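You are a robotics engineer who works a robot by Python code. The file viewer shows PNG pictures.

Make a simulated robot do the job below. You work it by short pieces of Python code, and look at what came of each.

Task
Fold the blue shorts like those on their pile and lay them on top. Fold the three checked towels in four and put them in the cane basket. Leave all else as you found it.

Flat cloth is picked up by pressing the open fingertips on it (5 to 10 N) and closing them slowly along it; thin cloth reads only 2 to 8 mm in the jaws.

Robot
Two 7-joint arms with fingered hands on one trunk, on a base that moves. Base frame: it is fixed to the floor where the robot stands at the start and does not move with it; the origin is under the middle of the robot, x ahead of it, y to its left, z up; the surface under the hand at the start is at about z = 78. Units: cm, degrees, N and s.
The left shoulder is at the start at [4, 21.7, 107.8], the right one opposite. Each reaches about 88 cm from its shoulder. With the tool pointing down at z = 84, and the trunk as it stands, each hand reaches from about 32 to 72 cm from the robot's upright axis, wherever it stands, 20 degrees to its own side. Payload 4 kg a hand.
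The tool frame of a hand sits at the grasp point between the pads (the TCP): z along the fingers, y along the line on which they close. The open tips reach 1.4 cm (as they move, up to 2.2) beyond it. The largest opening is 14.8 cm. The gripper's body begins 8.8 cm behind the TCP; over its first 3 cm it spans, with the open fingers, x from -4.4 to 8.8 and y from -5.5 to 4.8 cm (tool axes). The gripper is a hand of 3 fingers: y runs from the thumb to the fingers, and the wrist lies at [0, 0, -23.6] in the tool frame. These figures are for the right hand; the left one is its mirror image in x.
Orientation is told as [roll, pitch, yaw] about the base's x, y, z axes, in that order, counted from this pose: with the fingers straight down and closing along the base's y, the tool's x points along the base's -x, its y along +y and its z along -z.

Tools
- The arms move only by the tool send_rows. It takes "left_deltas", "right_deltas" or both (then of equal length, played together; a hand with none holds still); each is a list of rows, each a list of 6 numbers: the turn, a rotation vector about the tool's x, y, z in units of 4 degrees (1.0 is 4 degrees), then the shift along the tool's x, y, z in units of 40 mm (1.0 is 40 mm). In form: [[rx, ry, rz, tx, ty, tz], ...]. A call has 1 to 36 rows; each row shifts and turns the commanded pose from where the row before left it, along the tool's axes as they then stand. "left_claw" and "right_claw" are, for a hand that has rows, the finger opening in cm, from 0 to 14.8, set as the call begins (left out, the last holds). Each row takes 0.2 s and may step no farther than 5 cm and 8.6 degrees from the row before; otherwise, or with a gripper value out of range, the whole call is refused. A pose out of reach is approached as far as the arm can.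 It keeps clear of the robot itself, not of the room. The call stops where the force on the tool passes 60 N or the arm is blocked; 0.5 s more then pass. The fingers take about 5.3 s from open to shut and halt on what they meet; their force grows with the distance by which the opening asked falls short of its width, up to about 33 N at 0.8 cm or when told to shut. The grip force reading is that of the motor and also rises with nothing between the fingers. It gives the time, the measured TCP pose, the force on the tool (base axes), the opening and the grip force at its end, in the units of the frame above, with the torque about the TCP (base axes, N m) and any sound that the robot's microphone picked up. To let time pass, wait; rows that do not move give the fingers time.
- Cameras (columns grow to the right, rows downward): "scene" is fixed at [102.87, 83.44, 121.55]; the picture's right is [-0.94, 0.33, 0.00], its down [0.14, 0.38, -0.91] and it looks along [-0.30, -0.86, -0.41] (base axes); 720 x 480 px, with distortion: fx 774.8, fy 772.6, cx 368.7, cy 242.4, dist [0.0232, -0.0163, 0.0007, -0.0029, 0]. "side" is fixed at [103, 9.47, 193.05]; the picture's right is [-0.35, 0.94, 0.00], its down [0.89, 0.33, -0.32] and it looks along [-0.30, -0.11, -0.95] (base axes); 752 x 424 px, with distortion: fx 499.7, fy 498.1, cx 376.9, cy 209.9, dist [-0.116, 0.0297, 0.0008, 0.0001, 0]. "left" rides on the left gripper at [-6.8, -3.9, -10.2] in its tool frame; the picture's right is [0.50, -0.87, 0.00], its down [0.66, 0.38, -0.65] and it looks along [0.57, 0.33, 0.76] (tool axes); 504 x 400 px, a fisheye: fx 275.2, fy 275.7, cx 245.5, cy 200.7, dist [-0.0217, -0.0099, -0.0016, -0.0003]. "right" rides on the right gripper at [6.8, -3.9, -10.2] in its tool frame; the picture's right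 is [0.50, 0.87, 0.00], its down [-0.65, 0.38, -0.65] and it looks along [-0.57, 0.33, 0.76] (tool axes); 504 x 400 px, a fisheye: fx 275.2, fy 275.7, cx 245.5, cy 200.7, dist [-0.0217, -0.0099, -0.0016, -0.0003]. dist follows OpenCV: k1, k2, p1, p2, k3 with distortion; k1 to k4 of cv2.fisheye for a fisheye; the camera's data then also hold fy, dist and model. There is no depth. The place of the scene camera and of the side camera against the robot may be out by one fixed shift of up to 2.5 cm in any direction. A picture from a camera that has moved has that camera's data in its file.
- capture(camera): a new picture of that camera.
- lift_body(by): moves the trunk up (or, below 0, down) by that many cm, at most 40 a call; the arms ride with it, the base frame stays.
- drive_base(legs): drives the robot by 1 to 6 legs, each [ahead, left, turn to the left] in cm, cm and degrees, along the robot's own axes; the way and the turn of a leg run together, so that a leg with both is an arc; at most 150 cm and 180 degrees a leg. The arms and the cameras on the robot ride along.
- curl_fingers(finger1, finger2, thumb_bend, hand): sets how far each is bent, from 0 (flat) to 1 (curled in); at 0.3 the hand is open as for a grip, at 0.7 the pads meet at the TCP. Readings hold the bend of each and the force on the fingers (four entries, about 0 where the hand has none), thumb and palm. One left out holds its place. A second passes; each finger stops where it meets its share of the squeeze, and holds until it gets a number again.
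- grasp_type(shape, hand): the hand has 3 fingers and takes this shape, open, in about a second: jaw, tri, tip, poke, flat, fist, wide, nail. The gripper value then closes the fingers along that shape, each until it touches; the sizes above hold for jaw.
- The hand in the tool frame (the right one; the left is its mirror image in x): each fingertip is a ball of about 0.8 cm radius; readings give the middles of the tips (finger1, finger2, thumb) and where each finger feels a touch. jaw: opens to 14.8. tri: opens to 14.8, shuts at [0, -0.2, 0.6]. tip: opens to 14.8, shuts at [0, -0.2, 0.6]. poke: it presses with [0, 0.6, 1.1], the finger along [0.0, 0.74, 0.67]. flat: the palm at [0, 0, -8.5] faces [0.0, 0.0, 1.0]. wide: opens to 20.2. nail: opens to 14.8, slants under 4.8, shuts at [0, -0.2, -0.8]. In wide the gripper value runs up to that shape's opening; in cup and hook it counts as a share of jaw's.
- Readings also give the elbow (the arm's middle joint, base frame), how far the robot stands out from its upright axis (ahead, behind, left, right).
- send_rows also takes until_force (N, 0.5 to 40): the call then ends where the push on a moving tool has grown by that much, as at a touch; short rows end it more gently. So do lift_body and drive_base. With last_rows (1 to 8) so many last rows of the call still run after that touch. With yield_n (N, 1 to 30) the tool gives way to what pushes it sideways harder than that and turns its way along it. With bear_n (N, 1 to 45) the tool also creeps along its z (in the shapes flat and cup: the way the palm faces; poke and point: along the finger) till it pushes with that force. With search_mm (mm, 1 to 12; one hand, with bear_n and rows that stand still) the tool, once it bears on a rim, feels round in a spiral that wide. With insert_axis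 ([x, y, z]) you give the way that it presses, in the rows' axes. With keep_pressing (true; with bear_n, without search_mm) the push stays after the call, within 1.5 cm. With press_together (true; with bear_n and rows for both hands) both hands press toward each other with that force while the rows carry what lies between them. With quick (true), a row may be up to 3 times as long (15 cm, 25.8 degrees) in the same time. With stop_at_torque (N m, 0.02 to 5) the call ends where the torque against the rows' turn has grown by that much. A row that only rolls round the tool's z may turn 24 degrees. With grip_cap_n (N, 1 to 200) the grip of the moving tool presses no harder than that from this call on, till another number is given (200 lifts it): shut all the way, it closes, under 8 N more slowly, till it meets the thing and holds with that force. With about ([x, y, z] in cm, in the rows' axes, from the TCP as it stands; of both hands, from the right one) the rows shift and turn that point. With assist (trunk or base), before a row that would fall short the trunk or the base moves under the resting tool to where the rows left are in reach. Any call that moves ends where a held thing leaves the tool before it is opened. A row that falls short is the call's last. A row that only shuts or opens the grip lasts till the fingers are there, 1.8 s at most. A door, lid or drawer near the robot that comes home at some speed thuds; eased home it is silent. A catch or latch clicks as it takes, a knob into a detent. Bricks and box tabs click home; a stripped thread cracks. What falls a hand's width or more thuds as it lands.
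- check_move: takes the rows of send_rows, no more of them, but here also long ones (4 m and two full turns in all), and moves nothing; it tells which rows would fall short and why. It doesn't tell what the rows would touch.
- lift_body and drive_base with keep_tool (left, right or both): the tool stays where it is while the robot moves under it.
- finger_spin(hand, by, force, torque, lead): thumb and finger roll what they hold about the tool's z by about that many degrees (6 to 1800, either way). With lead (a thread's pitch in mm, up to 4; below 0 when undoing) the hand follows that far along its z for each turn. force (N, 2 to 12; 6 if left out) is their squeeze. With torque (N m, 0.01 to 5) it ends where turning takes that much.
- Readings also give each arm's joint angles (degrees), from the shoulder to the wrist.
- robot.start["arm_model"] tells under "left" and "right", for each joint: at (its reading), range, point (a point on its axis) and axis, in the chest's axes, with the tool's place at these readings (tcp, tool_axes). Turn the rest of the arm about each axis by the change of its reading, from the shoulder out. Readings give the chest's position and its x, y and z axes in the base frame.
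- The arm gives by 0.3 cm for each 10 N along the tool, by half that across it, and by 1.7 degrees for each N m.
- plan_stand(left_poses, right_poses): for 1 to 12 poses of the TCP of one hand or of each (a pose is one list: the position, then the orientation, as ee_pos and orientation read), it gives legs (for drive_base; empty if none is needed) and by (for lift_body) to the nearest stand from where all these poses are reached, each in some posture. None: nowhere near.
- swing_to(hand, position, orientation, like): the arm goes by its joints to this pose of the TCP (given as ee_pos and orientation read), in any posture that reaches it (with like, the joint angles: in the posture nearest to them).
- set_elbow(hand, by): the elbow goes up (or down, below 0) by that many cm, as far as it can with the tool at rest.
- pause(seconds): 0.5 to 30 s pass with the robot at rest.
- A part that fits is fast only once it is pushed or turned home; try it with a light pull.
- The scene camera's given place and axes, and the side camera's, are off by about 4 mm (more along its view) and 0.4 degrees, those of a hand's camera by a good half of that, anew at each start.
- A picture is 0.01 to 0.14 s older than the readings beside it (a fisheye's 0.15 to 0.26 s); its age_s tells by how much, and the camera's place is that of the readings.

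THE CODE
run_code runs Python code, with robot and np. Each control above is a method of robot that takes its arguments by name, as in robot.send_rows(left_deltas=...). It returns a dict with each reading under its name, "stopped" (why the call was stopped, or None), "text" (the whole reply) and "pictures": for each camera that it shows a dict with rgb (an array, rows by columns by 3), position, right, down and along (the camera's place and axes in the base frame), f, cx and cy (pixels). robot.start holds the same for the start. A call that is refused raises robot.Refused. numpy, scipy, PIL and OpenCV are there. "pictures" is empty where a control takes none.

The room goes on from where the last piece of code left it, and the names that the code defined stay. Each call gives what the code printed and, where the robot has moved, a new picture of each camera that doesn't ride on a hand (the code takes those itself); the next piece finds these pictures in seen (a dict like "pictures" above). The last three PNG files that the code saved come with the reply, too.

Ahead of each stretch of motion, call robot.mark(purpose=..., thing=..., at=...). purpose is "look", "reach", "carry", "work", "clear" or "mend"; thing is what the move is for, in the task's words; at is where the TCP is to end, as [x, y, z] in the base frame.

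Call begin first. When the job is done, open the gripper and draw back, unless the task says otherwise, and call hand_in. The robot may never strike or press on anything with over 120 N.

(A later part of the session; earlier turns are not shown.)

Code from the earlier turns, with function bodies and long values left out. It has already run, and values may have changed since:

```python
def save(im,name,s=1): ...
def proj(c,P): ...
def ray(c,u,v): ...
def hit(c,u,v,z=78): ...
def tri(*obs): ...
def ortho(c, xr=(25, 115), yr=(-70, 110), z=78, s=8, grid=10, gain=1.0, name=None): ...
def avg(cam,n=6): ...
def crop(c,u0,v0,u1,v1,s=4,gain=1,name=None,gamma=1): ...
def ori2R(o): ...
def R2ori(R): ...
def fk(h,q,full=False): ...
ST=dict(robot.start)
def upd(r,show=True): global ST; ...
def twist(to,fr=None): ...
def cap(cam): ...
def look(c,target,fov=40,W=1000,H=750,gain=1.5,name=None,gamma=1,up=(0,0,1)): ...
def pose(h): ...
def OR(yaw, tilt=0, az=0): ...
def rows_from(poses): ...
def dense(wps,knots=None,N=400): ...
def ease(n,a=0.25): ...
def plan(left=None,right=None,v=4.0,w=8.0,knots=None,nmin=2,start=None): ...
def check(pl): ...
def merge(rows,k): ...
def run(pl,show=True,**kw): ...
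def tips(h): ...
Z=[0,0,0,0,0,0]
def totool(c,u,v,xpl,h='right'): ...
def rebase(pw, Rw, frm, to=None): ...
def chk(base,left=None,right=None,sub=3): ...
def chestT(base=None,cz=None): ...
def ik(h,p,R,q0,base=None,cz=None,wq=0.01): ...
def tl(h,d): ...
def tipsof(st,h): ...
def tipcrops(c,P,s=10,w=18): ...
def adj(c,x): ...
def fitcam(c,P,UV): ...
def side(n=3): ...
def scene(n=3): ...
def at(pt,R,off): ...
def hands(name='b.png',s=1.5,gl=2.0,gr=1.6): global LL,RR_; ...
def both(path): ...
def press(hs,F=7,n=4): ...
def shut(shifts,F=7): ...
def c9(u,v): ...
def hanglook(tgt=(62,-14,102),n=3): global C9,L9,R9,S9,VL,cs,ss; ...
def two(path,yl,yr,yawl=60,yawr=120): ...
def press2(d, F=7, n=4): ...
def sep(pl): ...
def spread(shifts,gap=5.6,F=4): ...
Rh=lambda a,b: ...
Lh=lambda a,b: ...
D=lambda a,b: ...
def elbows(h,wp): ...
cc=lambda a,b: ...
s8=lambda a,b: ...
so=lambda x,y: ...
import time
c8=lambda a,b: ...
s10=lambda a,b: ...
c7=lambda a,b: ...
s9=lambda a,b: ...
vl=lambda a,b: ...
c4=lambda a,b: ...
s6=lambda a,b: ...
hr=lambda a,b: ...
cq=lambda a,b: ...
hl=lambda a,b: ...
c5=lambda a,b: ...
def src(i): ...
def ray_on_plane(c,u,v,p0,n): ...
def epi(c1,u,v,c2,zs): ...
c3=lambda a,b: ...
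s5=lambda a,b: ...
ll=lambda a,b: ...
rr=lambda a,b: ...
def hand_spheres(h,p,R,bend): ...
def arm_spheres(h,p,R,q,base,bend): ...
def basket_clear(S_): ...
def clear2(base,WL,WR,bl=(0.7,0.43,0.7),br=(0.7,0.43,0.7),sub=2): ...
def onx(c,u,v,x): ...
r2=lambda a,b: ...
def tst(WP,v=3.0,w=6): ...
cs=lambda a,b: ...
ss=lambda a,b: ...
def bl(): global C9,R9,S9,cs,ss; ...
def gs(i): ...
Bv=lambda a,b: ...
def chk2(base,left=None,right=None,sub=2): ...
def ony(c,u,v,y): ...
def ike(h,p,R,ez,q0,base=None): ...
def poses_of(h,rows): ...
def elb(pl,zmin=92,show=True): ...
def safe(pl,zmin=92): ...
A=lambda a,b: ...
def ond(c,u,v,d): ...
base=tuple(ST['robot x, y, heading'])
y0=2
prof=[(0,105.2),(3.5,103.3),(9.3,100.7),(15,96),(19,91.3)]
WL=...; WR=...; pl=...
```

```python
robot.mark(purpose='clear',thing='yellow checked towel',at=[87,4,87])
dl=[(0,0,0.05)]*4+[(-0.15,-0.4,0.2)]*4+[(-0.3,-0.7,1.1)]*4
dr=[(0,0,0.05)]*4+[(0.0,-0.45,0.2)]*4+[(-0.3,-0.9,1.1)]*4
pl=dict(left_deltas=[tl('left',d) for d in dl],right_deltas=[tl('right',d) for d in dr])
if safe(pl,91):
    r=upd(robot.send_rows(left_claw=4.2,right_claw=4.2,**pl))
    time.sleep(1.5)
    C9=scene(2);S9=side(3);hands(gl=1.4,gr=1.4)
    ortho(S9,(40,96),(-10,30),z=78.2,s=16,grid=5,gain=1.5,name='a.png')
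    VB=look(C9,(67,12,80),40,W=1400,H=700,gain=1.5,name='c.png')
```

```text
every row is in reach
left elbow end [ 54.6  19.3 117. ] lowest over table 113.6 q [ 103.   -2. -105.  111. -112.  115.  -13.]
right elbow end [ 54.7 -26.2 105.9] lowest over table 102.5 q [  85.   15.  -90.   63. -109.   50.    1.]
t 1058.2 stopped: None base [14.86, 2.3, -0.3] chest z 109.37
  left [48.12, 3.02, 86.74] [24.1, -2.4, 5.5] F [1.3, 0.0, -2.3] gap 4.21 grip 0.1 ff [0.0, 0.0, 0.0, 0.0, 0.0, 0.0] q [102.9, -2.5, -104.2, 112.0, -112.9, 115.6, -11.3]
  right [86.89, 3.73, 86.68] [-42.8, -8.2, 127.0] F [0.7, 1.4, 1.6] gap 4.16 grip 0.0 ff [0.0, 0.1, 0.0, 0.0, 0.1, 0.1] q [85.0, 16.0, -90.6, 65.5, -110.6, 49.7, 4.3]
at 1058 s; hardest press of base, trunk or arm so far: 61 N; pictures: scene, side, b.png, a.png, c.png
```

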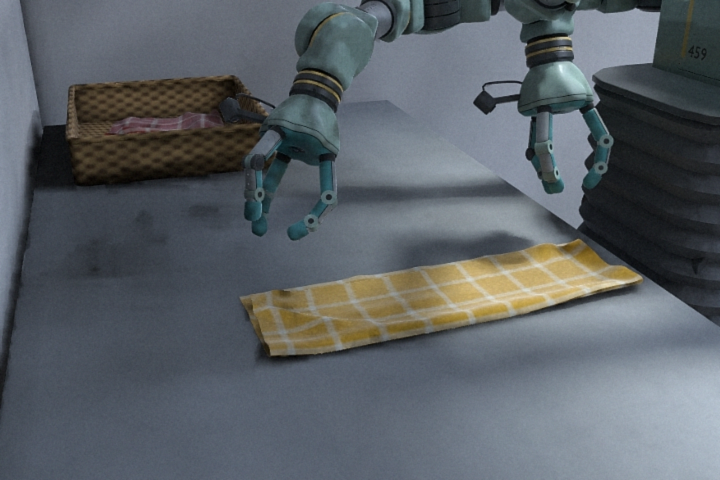

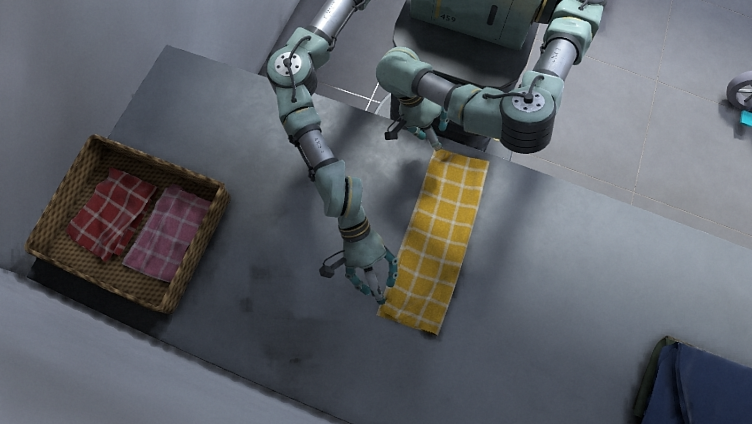

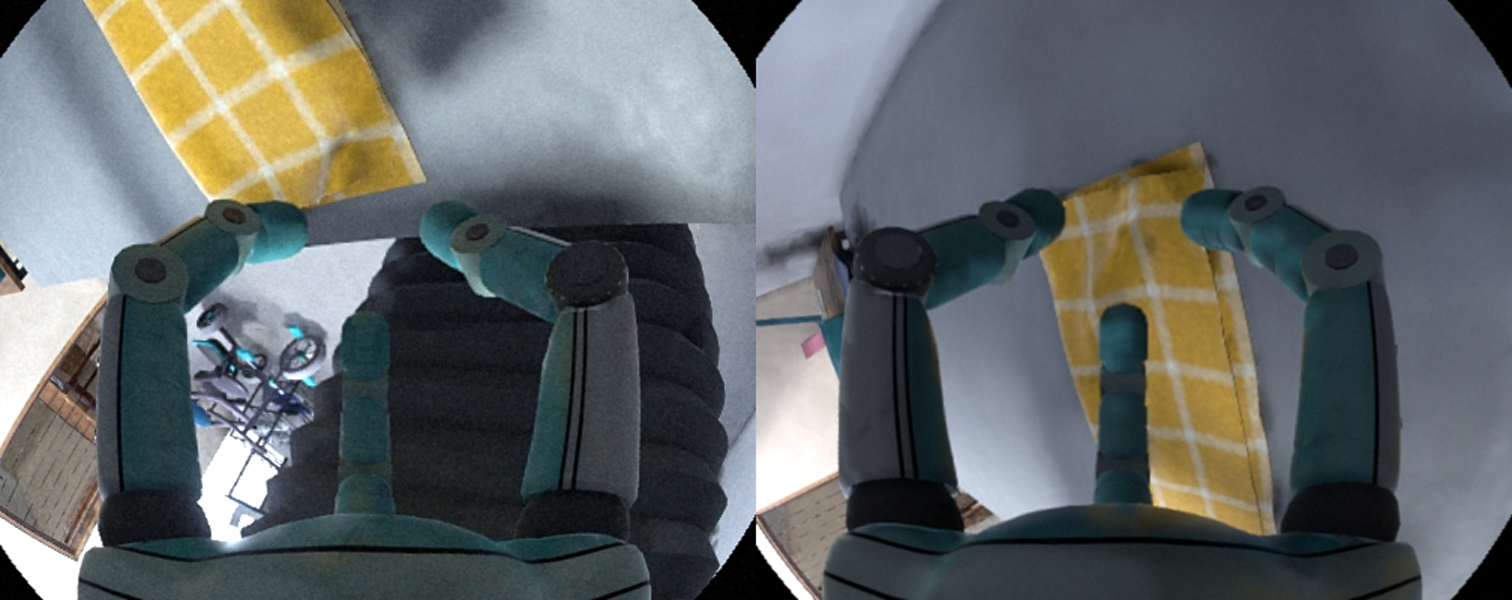

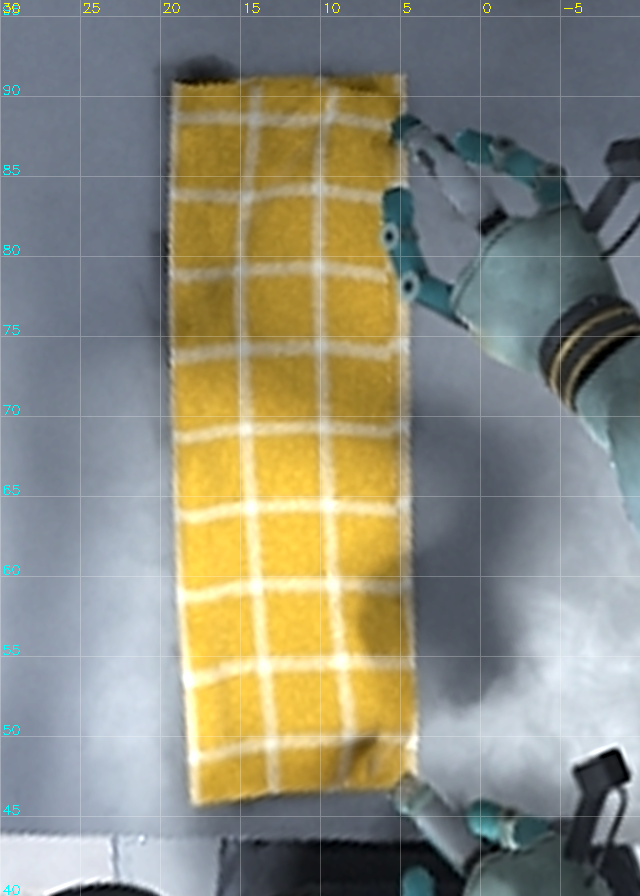

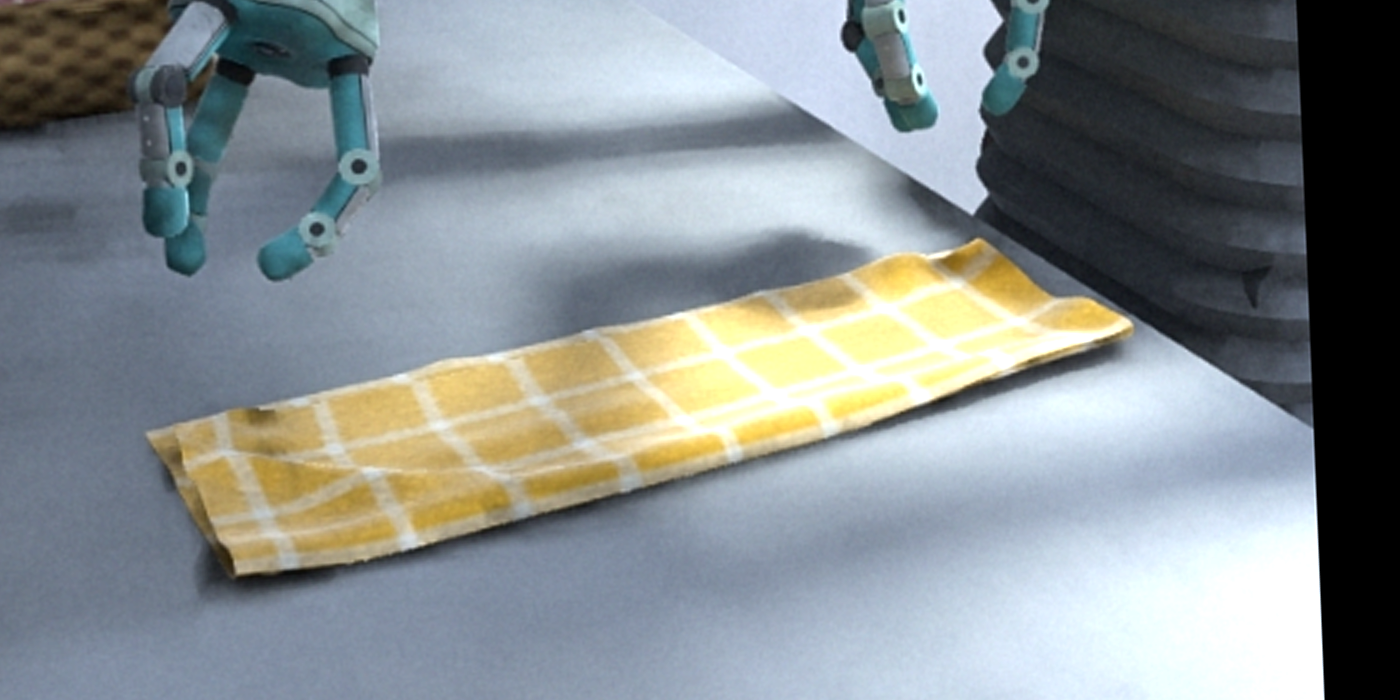

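```python
for i in range(255,267): print(gs(i)[:1300])
```

```text
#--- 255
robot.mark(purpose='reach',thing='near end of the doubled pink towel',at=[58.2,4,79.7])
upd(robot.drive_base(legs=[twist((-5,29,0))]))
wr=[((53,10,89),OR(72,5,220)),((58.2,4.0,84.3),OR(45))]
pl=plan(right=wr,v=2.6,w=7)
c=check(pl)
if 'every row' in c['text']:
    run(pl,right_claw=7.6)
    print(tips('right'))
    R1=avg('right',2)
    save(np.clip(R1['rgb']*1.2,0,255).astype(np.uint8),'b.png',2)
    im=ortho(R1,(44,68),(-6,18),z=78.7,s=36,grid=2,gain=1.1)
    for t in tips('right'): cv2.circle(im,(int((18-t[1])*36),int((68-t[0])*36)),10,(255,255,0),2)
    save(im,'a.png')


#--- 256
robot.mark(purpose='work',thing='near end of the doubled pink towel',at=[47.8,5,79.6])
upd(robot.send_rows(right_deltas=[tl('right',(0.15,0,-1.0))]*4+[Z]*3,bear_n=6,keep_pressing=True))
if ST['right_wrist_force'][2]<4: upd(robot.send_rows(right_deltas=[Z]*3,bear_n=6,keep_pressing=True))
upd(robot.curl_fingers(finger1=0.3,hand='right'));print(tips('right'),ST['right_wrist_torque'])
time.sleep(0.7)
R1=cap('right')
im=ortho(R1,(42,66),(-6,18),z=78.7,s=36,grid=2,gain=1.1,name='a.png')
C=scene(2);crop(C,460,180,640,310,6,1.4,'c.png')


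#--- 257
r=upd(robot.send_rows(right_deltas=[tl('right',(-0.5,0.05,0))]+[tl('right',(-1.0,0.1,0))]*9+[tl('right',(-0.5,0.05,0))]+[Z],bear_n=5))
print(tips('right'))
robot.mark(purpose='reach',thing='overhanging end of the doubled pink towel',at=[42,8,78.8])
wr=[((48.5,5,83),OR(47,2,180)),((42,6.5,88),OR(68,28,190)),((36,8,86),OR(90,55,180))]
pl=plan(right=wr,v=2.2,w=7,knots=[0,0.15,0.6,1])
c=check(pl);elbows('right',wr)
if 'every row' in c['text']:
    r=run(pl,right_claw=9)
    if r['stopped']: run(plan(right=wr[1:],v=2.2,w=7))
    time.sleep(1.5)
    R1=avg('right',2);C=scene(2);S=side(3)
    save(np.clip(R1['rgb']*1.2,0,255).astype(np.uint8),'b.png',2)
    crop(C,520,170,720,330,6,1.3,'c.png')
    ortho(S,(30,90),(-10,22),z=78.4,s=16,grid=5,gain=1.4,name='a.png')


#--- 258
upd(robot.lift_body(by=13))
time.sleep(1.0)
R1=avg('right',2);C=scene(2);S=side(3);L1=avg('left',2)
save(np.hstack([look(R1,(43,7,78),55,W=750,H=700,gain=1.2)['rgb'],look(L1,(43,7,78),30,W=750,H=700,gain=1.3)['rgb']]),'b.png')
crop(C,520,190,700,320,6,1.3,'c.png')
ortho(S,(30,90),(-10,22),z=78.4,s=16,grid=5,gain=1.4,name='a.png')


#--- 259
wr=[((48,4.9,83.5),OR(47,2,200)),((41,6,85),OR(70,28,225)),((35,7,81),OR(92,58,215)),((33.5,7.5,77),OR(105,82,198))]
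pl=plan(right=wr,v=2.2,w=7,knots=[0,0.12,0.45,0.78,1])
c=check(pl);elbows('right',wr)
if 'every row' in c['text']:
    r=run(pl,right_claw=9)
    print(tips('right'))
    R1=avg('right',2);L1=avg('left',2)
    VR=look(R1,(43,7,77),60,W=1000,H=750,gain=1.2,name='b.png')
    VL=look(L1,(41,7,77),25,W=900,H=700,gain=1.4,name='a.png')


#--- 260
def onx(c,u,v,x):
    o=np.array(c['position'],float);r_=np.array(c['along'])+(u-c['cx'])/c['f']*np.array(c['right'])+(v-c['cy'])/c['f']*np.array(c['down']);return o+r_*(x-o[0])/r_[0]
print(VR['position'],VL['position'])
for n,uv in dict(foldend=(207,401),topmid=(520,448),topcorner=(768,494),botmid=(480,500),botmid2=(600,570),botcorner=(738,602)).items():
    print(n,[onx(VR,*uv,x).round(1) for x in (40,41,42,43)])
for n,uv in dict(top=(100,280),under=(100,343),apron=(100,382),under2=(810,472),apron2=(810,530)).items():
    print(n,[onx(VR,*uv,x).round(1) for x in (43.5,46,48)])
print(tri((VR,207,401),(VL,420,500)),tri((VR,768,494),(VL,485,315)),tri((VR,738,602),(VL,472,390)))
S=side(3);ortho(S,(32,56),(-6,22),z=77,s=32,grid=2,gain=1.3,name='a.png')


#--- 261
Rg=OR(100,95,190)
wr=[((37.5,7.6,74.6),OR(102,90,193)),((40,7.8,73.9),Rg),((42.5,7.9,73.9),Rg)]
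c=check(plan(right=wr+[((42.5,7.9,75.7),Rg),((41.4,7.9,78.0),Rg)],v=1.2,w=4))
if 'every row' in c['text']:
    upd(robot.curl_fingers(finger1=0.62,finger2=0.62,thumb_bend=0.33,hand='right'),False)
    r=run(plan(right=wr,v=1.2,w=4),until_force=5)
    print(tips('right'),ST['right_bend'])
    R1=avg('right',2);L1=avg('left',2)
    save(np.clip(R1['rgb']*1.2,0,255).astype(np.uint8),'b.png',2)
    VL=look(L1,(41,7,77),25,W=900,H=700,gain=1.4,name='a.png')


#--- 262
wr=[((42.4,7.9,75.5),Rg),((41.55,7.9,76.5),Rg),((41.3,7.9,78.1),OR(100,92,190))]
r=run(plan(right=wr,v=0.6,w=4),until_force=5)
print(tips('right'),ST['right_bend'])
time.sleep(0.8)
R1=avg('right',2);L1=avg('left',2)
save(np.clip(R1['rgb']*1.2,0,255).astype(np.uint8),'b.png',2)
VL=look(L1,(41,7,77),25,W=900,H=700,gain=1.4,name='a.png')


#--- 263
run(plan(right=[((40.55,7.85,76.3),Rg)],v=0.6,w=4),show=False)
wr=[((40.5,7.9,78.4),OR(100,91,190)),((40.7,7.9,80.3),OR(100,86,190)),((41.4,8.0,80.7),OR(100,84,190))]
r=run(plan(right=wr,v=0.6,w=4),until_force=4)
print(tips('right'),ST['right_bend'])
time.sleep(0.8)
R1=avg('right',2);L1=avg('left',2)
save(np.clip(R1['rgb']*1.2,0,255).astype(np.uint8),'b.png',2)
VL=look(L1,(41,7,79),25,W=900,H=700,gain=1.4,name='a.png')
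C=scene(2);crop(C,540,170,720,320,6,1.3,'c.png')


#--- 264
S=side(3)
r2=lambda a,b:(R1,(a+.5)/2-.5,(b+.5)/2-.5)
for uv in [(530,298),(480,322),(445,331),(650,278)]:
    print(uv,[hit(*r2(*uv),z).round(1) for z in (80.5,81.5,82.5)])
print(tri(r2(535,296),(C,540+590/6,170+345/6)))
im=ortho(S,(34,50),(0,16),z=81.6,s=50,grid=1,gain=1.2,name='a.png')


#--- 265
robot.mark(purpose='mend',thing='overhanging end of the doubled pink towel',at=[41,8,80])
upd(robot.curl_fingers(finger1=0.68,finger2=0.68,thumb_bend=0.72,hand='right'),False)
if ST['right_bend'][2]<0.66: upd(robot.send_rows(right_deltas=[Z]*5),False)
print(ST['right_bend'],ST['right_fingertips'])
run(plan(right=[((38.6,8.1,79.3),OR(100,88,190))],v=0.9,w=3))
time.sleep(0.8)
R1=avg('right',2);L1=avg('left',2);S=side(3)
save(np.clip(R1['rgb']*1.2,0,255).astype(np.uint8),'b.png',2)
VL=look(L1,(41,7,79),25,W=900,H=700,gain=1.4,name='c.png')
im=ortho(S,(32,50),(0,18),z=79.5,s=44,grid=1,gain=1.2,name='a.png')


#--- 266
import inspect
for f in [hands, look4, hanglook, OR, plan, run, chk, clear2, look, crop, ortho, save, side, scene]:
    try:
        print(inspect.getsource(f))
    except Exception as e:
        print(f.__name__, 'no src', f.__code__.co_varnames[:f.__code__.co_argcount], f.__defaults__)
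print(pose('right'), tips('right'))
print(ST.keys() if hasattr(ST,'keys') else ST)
at 1058 s; hardest press of base, trunk or arm so far: 61 N; pictures: none, as the robot has not moved
```

```python
robot.mark(purpose='reach',thing='near end of the doubled yellow towel',at=[54.5,11.1,79.8])
pl=plan(left=[((52.5,9,86),OR(-18,7,270)),((54.5,11.1,81.6),OR(-30))],v=1.8,w=5)
if safe(pl,91):
    run(pl,left_claw=7.6,show=False);print(tips('left'))
    robot.mark(purpose='work',thing='near end of the doubled yellow towel',at=[47.6,11.1,79.7])
    upd(robot.send_rows(left_deltas=[tl('left',(0,0,-0.55))]*3+[Z]*3,bear_n=5,keep_pressing=True),False)
    if ST['left_wrist_force'][2]<2.5: upd(robot.send_rows(left_deltas=[Z]*3,bear_n=5,keep_pressing=True),False)
    print(ST['left_wrist_force'],ST['left_ee_pos'])
    if ST['left_wrist_force'][2]>2.0:
        r=upd(robot.send_rows(left_deltas=[tl('left',(-0.45,0,0))]+[tl('left',(-1.0,0,0))]*6+[tl('left',(-0.45,0,0))]+[Z],bear_n=5,keep_pressing=True))
    time.sleep(1)
    C9=scene(3);S9=side(3);hands(gl=1.2,gr=1.3)
    ortho(S9,(34,92),(-4,26),z=78.2,s=16,grid=5,gain=1.4,name='a.png')
    VB=look(C9,(44,11,79),14,W=1200,H=800,gain=1.3,name='c.png')
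```

```text
every row is in reach
left elbow end [ 52.7  38.  112.4] lowest over table 112.4 q [  97.   28. -107.  121. -118.   89.  -54.]
[[59.09 11.19 81.01]
 [52.41 15.14 80.97]
 [52.24  7.17 80.99]]
[-0.2, 0.8, 7.5] [54.56, 11.12, 79.59]
t 1065.2 stopped: None base [14.86, 2.3, -0.3] chest z 109.37
  left [47.72, 11.19, 79.6] [0.1, 0.0, -29.9] F [2.4, 1.4, 3.7] gap 7.6 grip 0.0 ff [0.1, 0.0, 0.0, 0.0, 0.0, 0.1] q [93.5, 26.7, -108.2, 134.9, -126.9, 90.9, -37.6]
  right [86.9, 3.91, 86.72] [-42.7, -8.1, 127.0] F [0.1, 0.5, 2.2] gap 4.16 grip 0.1 ff [0.1, 0.0, 0.0, 0.0, 0.0, 0.0] q [85.0, 15.8, -90.6, 65.4, -110.6, 49.8, 4.2]
at 1065 s; hardest press of base, trunk or arm so far: 61 N; pictures: scene, side, b.png, a.png, c.png
```

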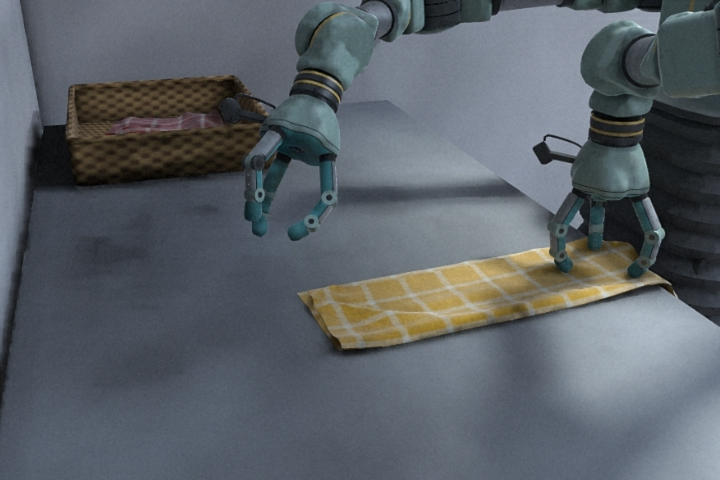

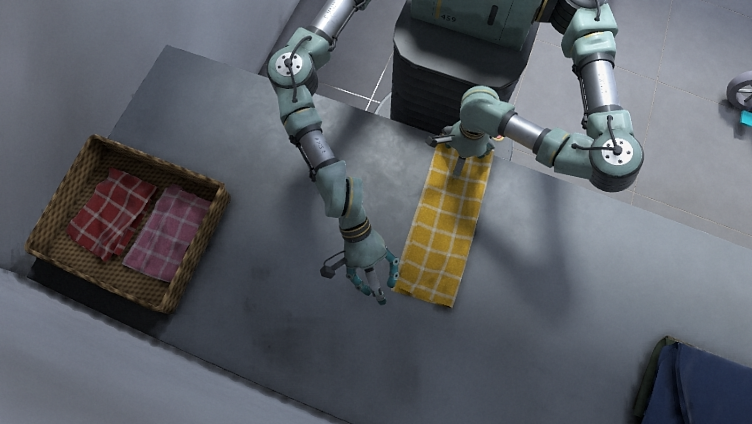

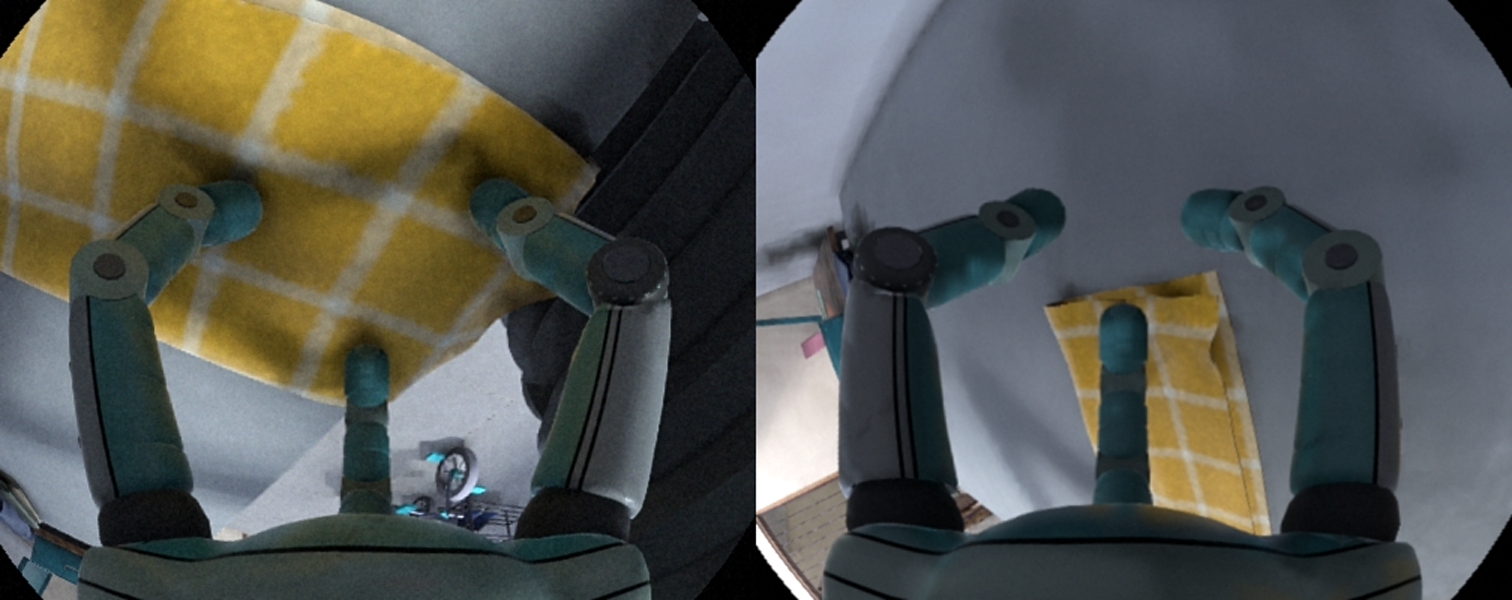

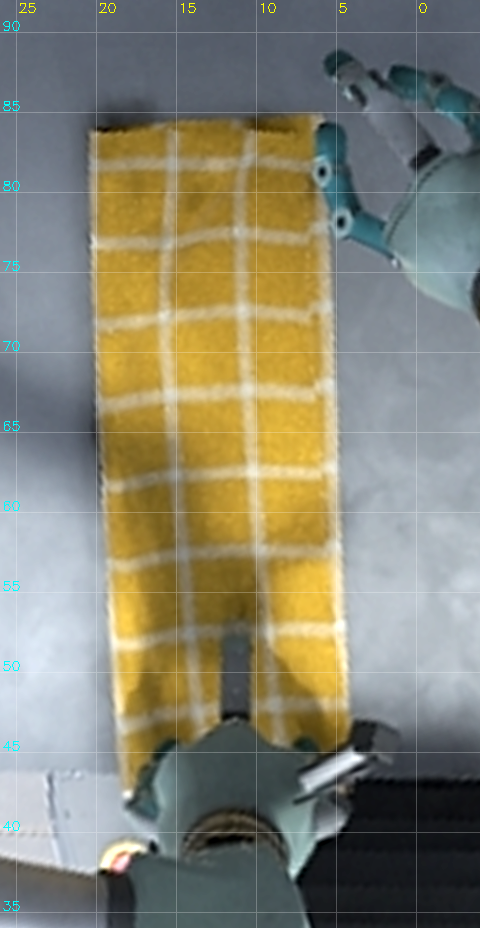

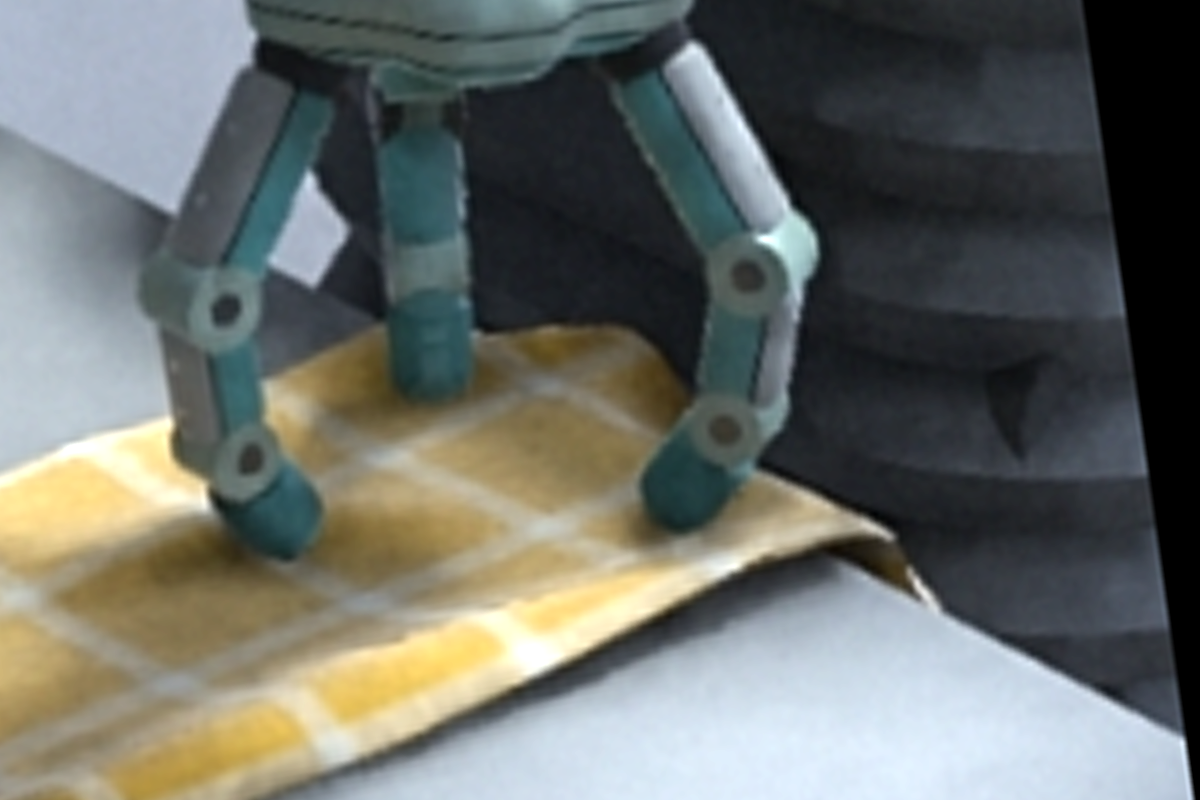

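```python
robot.mark(purpose='clear',thing='yellow checked towel',at=[58,32,94])
WL=[((47.9,11.3,83),OR(-29)),((51,17,90),OR(10)),((58,32,94),OR(100))]
pl=plan(left=WL,v=3.0,w=7.5,knots=[0,0.1,0.42,1])
if safe(pl,91):
    r=run(pl,show=False)
    if r['stopped']: print(r['stopped']);run(plan(left=WL[1:],v=3.0,w=7.5),show=False)
    robot.mark(purpose='reach',thing='overhanging end of the doubled yellow towel',at=[40.7,11,77.5])
    upd(robot.drive_base(legs=[twist((-4.3,32.5,0))]))
    C9=scene(3);S9=side(3);L9=avg('left',3)
    ortho(S9,(34,92),(-4,26),z=78.2,s=16,grid=5,gain=1.4,name='a.png')
    VB=look(C9,(44,11,79),14,W=1200,H=800,gain=1.3,name='c.png')
    VL=look(L9,(42,11,78),25,W=900,H=700,gain=1.3,name='b.png')
```

```text
every row is in reach
left elbow end [ 40.1  53.3 115.2] lowest over table 110.8 q [ 106.   59.  -96.  114. -117.  115.   28.]
t 1074.0 stopped: None base [-4.14, 32.64, -0.2] chest z 109.37
  left [38.29, 62.88, 93.67] [0.0, 0.3, 100.3] F [1.2, 0.6, -0.9] gap 7.6 grip 0.1 ff [0.0, 0.1, 0.0, 0.0, 0.0, 0.1] q [105.2, 59.5, -94.2, 116.0, -117.9, 115.7, 28.3]
  right [67.43, 35.01, 86.77] [-42.7, -8.0, 127.5] F [0.7, 0.6, 1.5] gap 4.16 grip 0.1 ff [0.0, 0.0, 0.0, 0.1, 0.0, 0.1] q [85.0, 15.8, -90.7, 65.4, -110.6, 49.8, 4.3]
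at 1074 s; hardest press of base, trunk or arm so far: 61 N; pictures: scene, side, a.png, c.png, b.png
```

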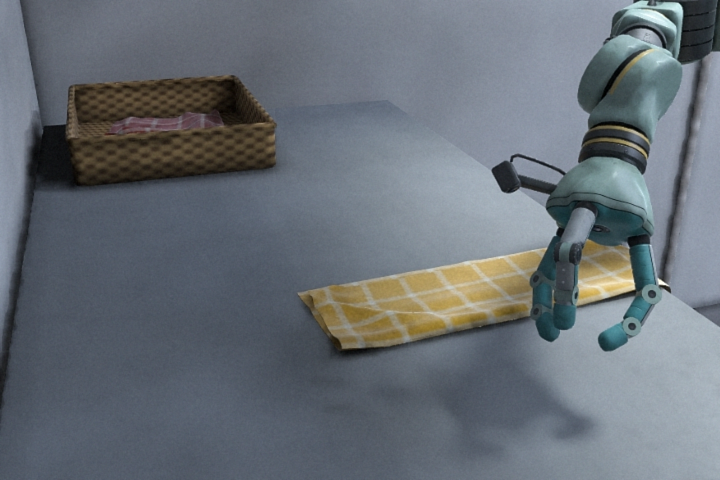

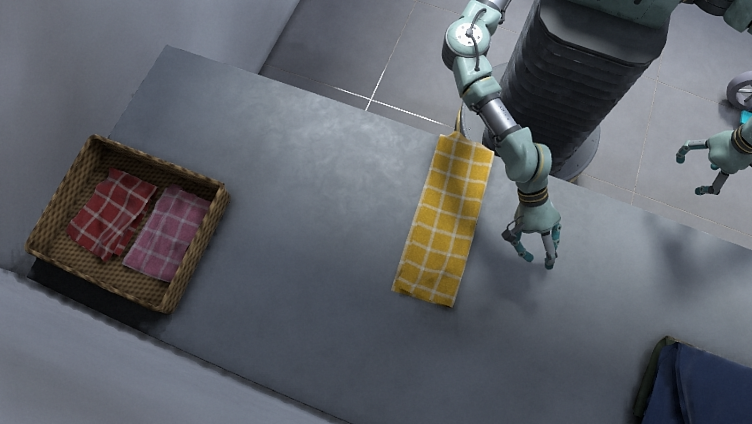

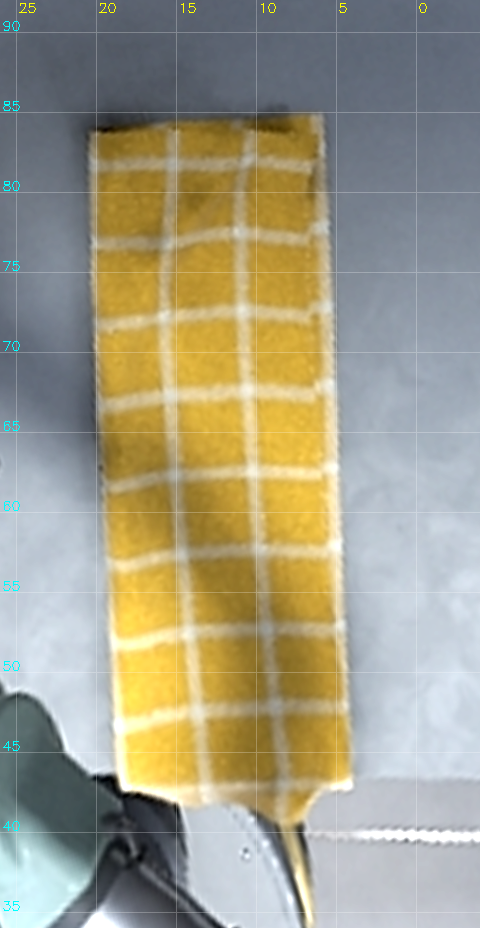

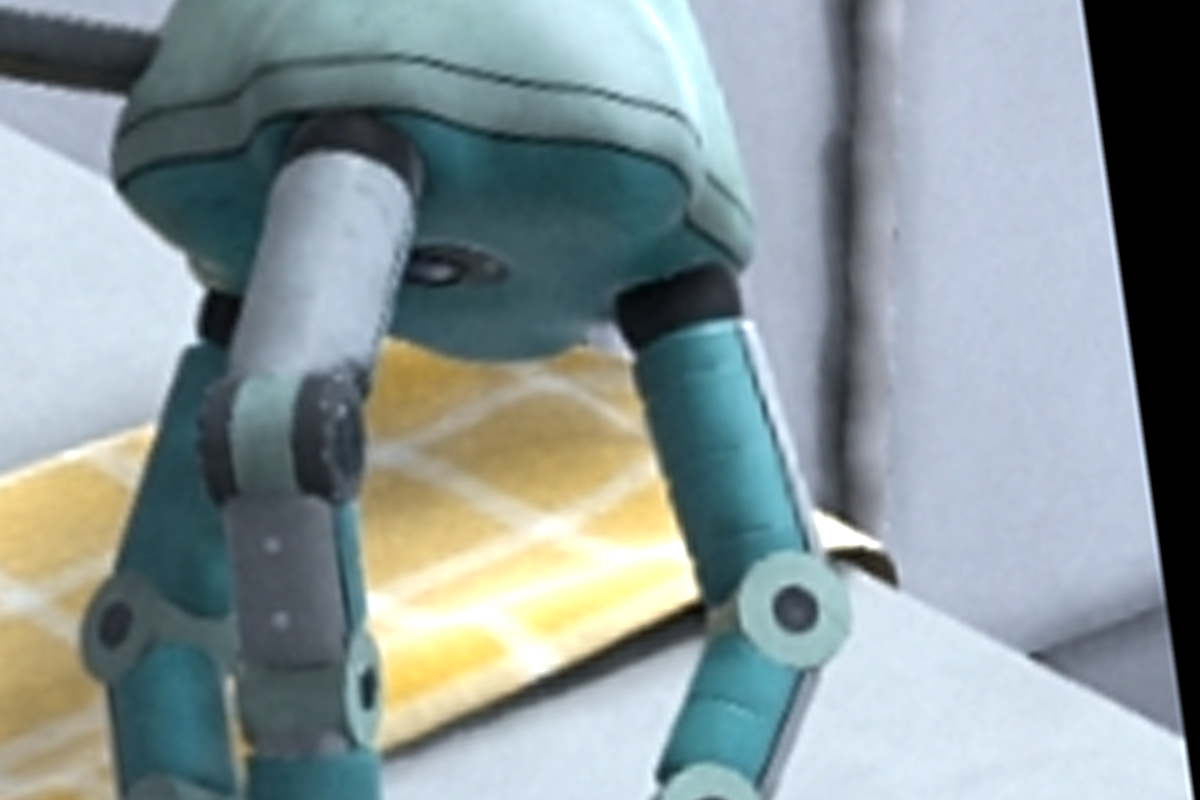

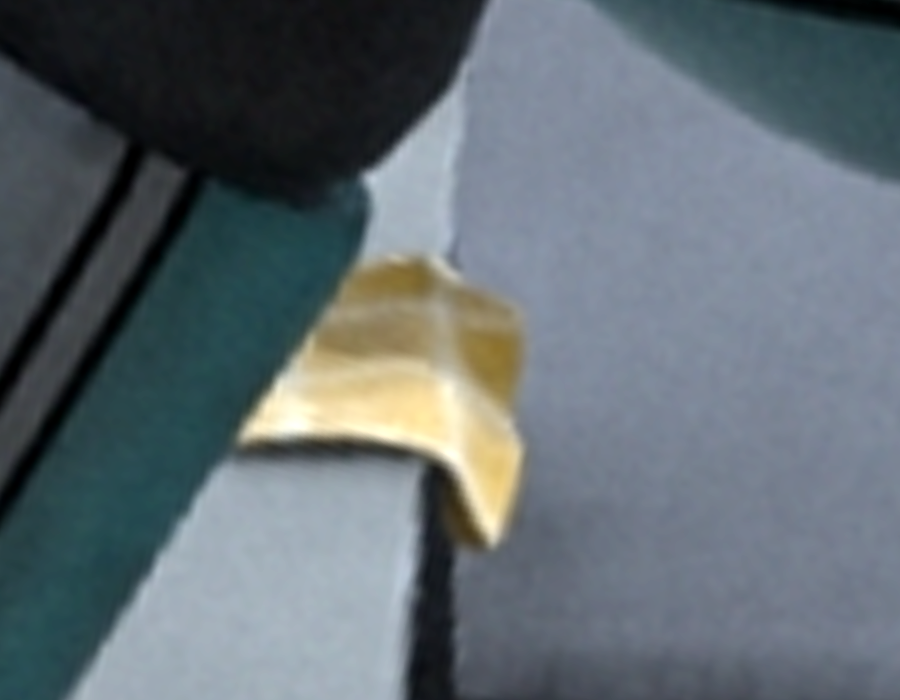

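```python
WR=[((53,21,89),OR(115,44,222)),((40,12,85),OR(105,58,212)),((35,10.5,79),OR(103,78,200)),((35.5,10.3,75.6),OR(101,90,192))]
pl=plan(right=WR,v=2.8,w=6)
if safe(pl,91):
    run(pl,right_claw=6)
    print(ST['right_elbow'],tips('right'))
    R9=avg('right',3);L9=avg('left',3);S9=side(3)
    VR=look(R9,(42,11,77),75,W=1100,H=750,gain=1.2,name='a.png')
    VL=look(L9,(41,11,77),25,W=900,H=700,gain=1.3,name='b.png')
    ortho(S9,(32,52),(0,22),z=77,s=36,grid=1,gain=1.3,name='c.png')
```

```text
right hand would fall short: row 19 (row 19: joint 4, 5 at its end (1 is at the shoulder); short by 0.6 cm and 1.0 degrees; another posture of the arm reaches the last pose; with assist the robot look
at 1074 s; hardest press of base, trunk or arm so far: 61 N; pictures: scene, side
```

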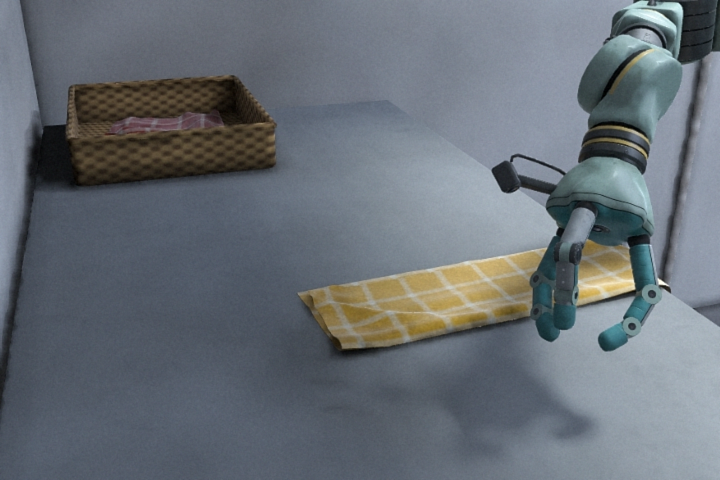

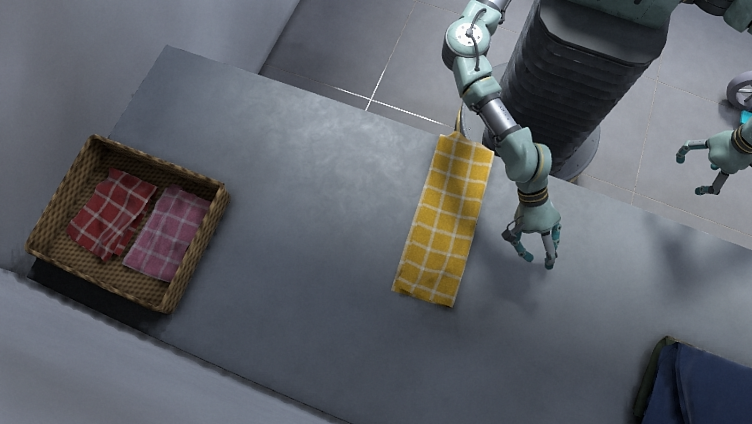

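```python
for WR in ([((53,20,89),OR(117,44,226)),((40,11,84),OR(112,58,224)),((35.5,10,78.5),OR(112,77,210)),((36,10.3,75.2),OR(102,90,193))],
           [((53,20,89),OR(120,44,230)),((40,11,84),OR(118,58,232)),((36,10,78),OR(118,77,216)),((36.5,10.3,75),OR(102,90,193))]):
    pl=plan(right=WR,v=2.8,w=6)
    if safe(pl,91):
        run(pl,right_claw=6)
        print(ST['right_elbow'],tips('right'))
        R9=avg('right',3);L9=avg('left',3);S9=side(3)
        VR=look(R9,(42,11,77),75,W=1100,H=750,gain=1.2,name='a.png')
        VL=look(L9,(41,11,77),25,W=900,H=700,gain=1.3,name='b.png')
        ortho(S9,(32,52),(0,22),z=77,s=36,grid=1,gain=1.3,name='c.png')
        break
```

```text
every row is in reach
right elbow end [-14.2  -0.5  77.6] lowest over table 106.2 q [ -29.   19.   -4.  122. -162.    1.   -4.]
t 1081.6 stopped: None base [-4.14, 32.64, -0.2] chest z 109.38
  left [38.36, 62.75, 93.66] [0.0, 0.2, 100.2] F [1.0, 0.5, -0.9] gap 7.6 grip 0.2 ff [0.0, 0.1, 0.1, 0.0, 0.1, 0.1] q [105.0, 59.2, -94.3, 115.4, -118.0, 115.6, 28.0]
  right [35.98, 10.17, 75.1] [-90.0, -1.1, 102.9] F [2.2, 1.8, 2.7] gap 5.89 grip 0.0 ff [0.1, 0.1, 0.1, 0.1, 0.0, 0.0] q [-29.1, 18.6, -3.7, 122.1, -165.0, 0.7, 0.0]
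[-14.5, -0.6, 77.7] [[37.37  7.17 73.05]
 [35.8  13.54 73.26]
 [36.59 10.3  78.92]]
at 1082 s; hardest press of base, trunk or arm so far: 61 N; pictures: scene, side, a.png, b.png, c.png
```

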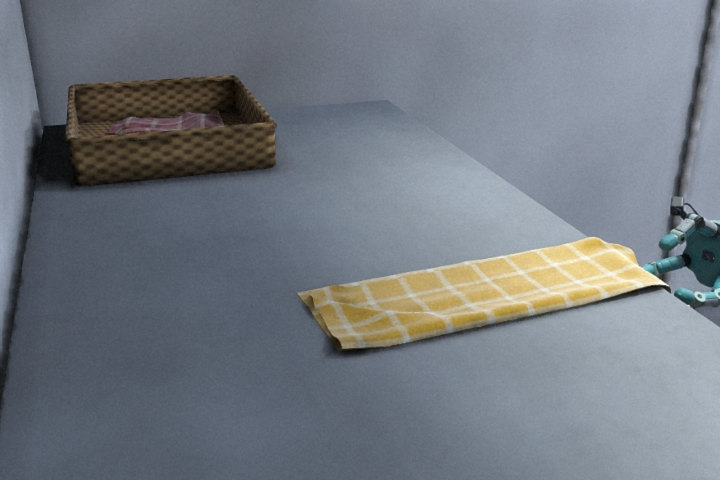

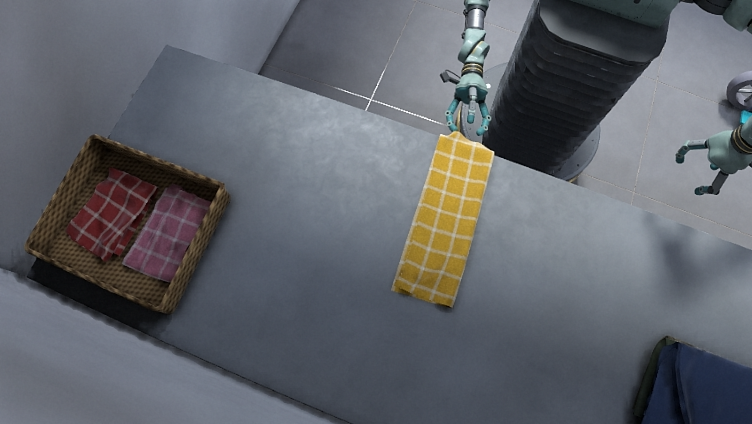

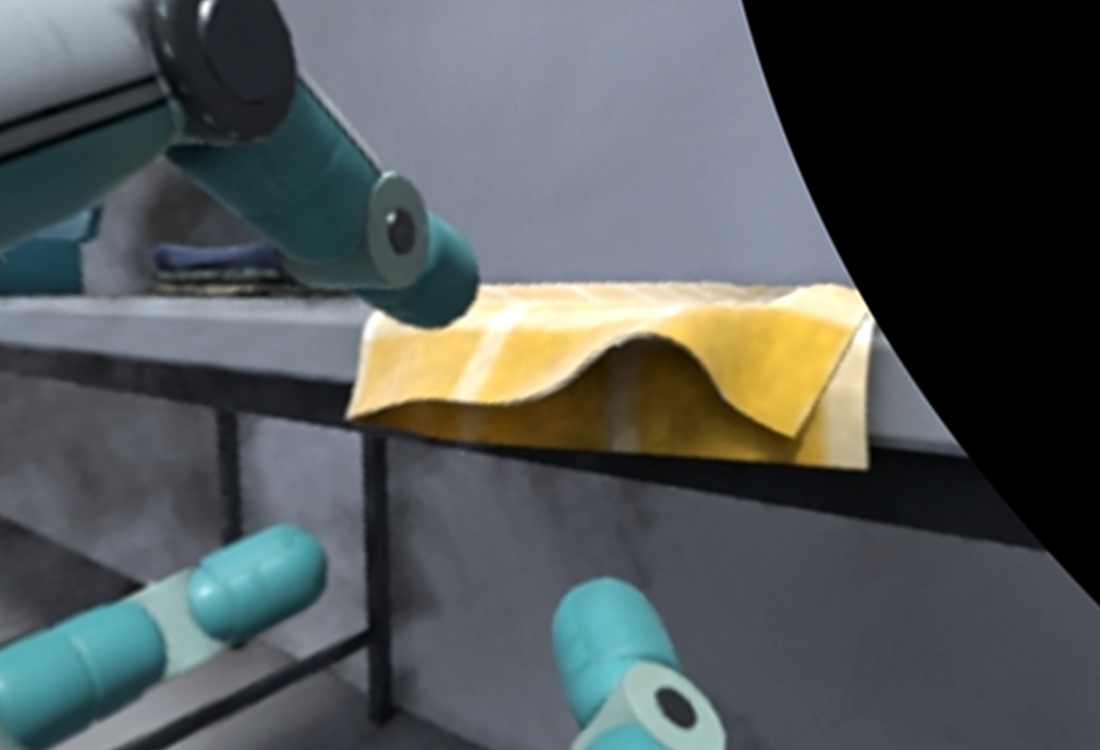

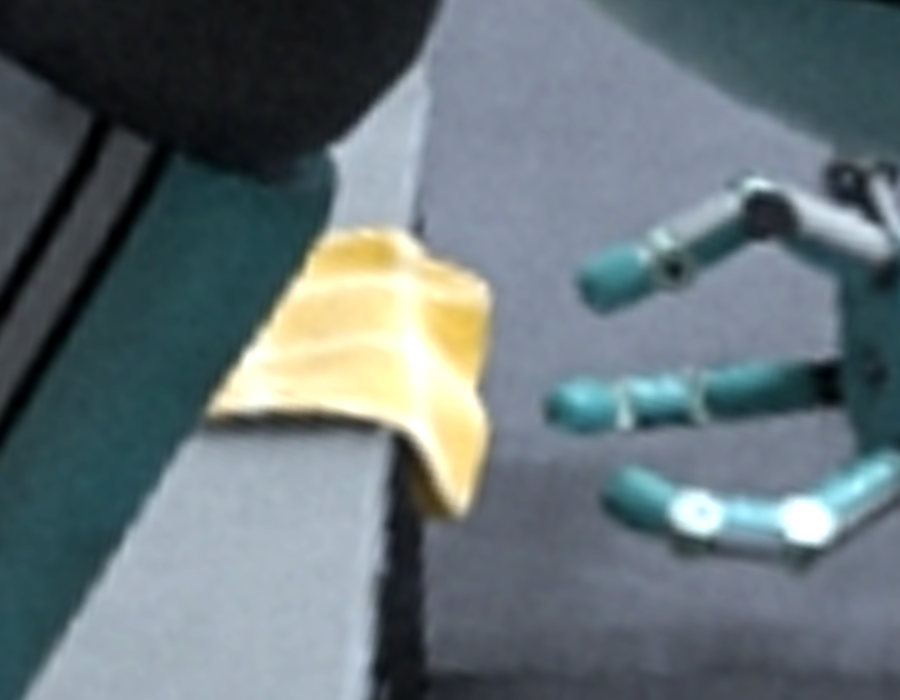

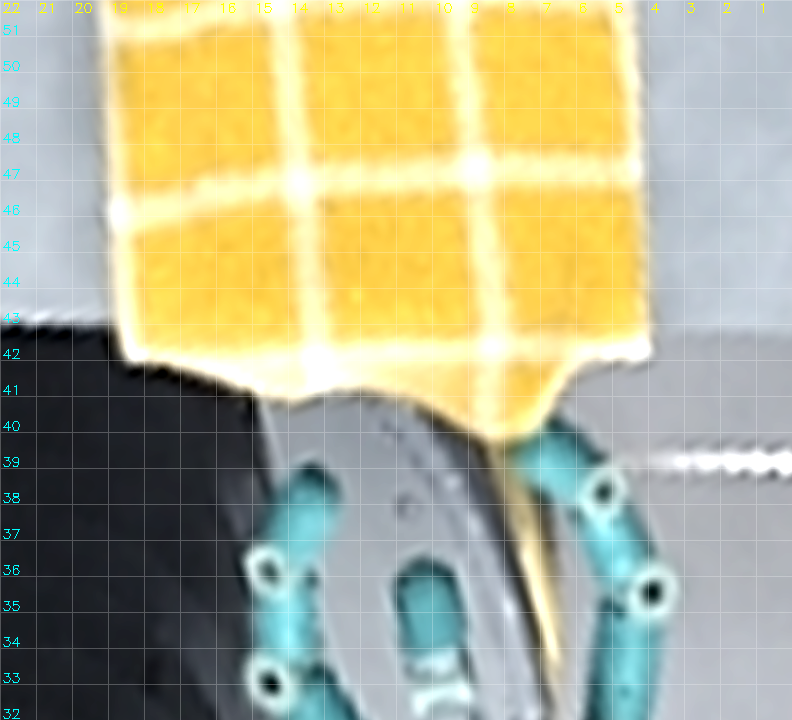

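```python
print('fold corner',tri((VR,347,417),(VL,460,518)))
for x in (41,41.5,42,42.5): print(x,onx(VR,560,449,x).round(1),onx(VR,868,468,x).round(1))
print('table lower edge',onx(VR,930,455,42.85).round(2),onx(VR,300,380,42.85).round(2))
for az in (184,187,190):
    Rg=OR(az-90,91,az)
    off=Rg@np.array([1.43,0.83,0.6])   # leading finger
    path=[(41.0,74.0),(42.9,74.35),(42.65,74.8),(42.05,75.15),(41.7,76.0),(41.7,77.7)]
    WR=[((x-off[0],10.9,z-off[2]),Rg) for x,z in path]
    print(az,off.round(2),end=' ');ok=safe(plan(right=WR,v=0.8,w=4),91)
    if ok: break
print([np.round(w[0],2) for w in WR])
```

```text
fold corner (array([41.  , 17.85, 75.1 ]), [0.47710635657436234, 0.47710635657434575])
41 [41.  10.  75.5] [41.   3.5 75.9]
41.5 [41.5 10.4 75.3] [41.5  3.6 75.8]
42 [42.  10.7 75.2] [42.   3.7 75.7]
42.5 [42.5 11.  75.1] [42.5  3.8 75.6]
table lower edge [42.85  2.77 75.89] [42.85 21.88 76.08]
184 [ 0.71 -1.38 -0.82] every row is in reach
right elbow end [-10.2   9.7  74.2] lowest over table 999.0 q [ -21.    2.    2.  125. -162.   16.  -23.]
[array([40.29, 10.9 , 74.82]), array([42.19, 10.9 , 75.17]), array([41.94, 10.9 , 75.62]), array([41.34, 10.9 , 75.97]), array([40.99, 10.9 , 76.82]), array([40.99, 10.9 , 78.52])]
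at 1082 s; hardest press of base, trunk or arm so far: 61 N; pictures: scene, side
```

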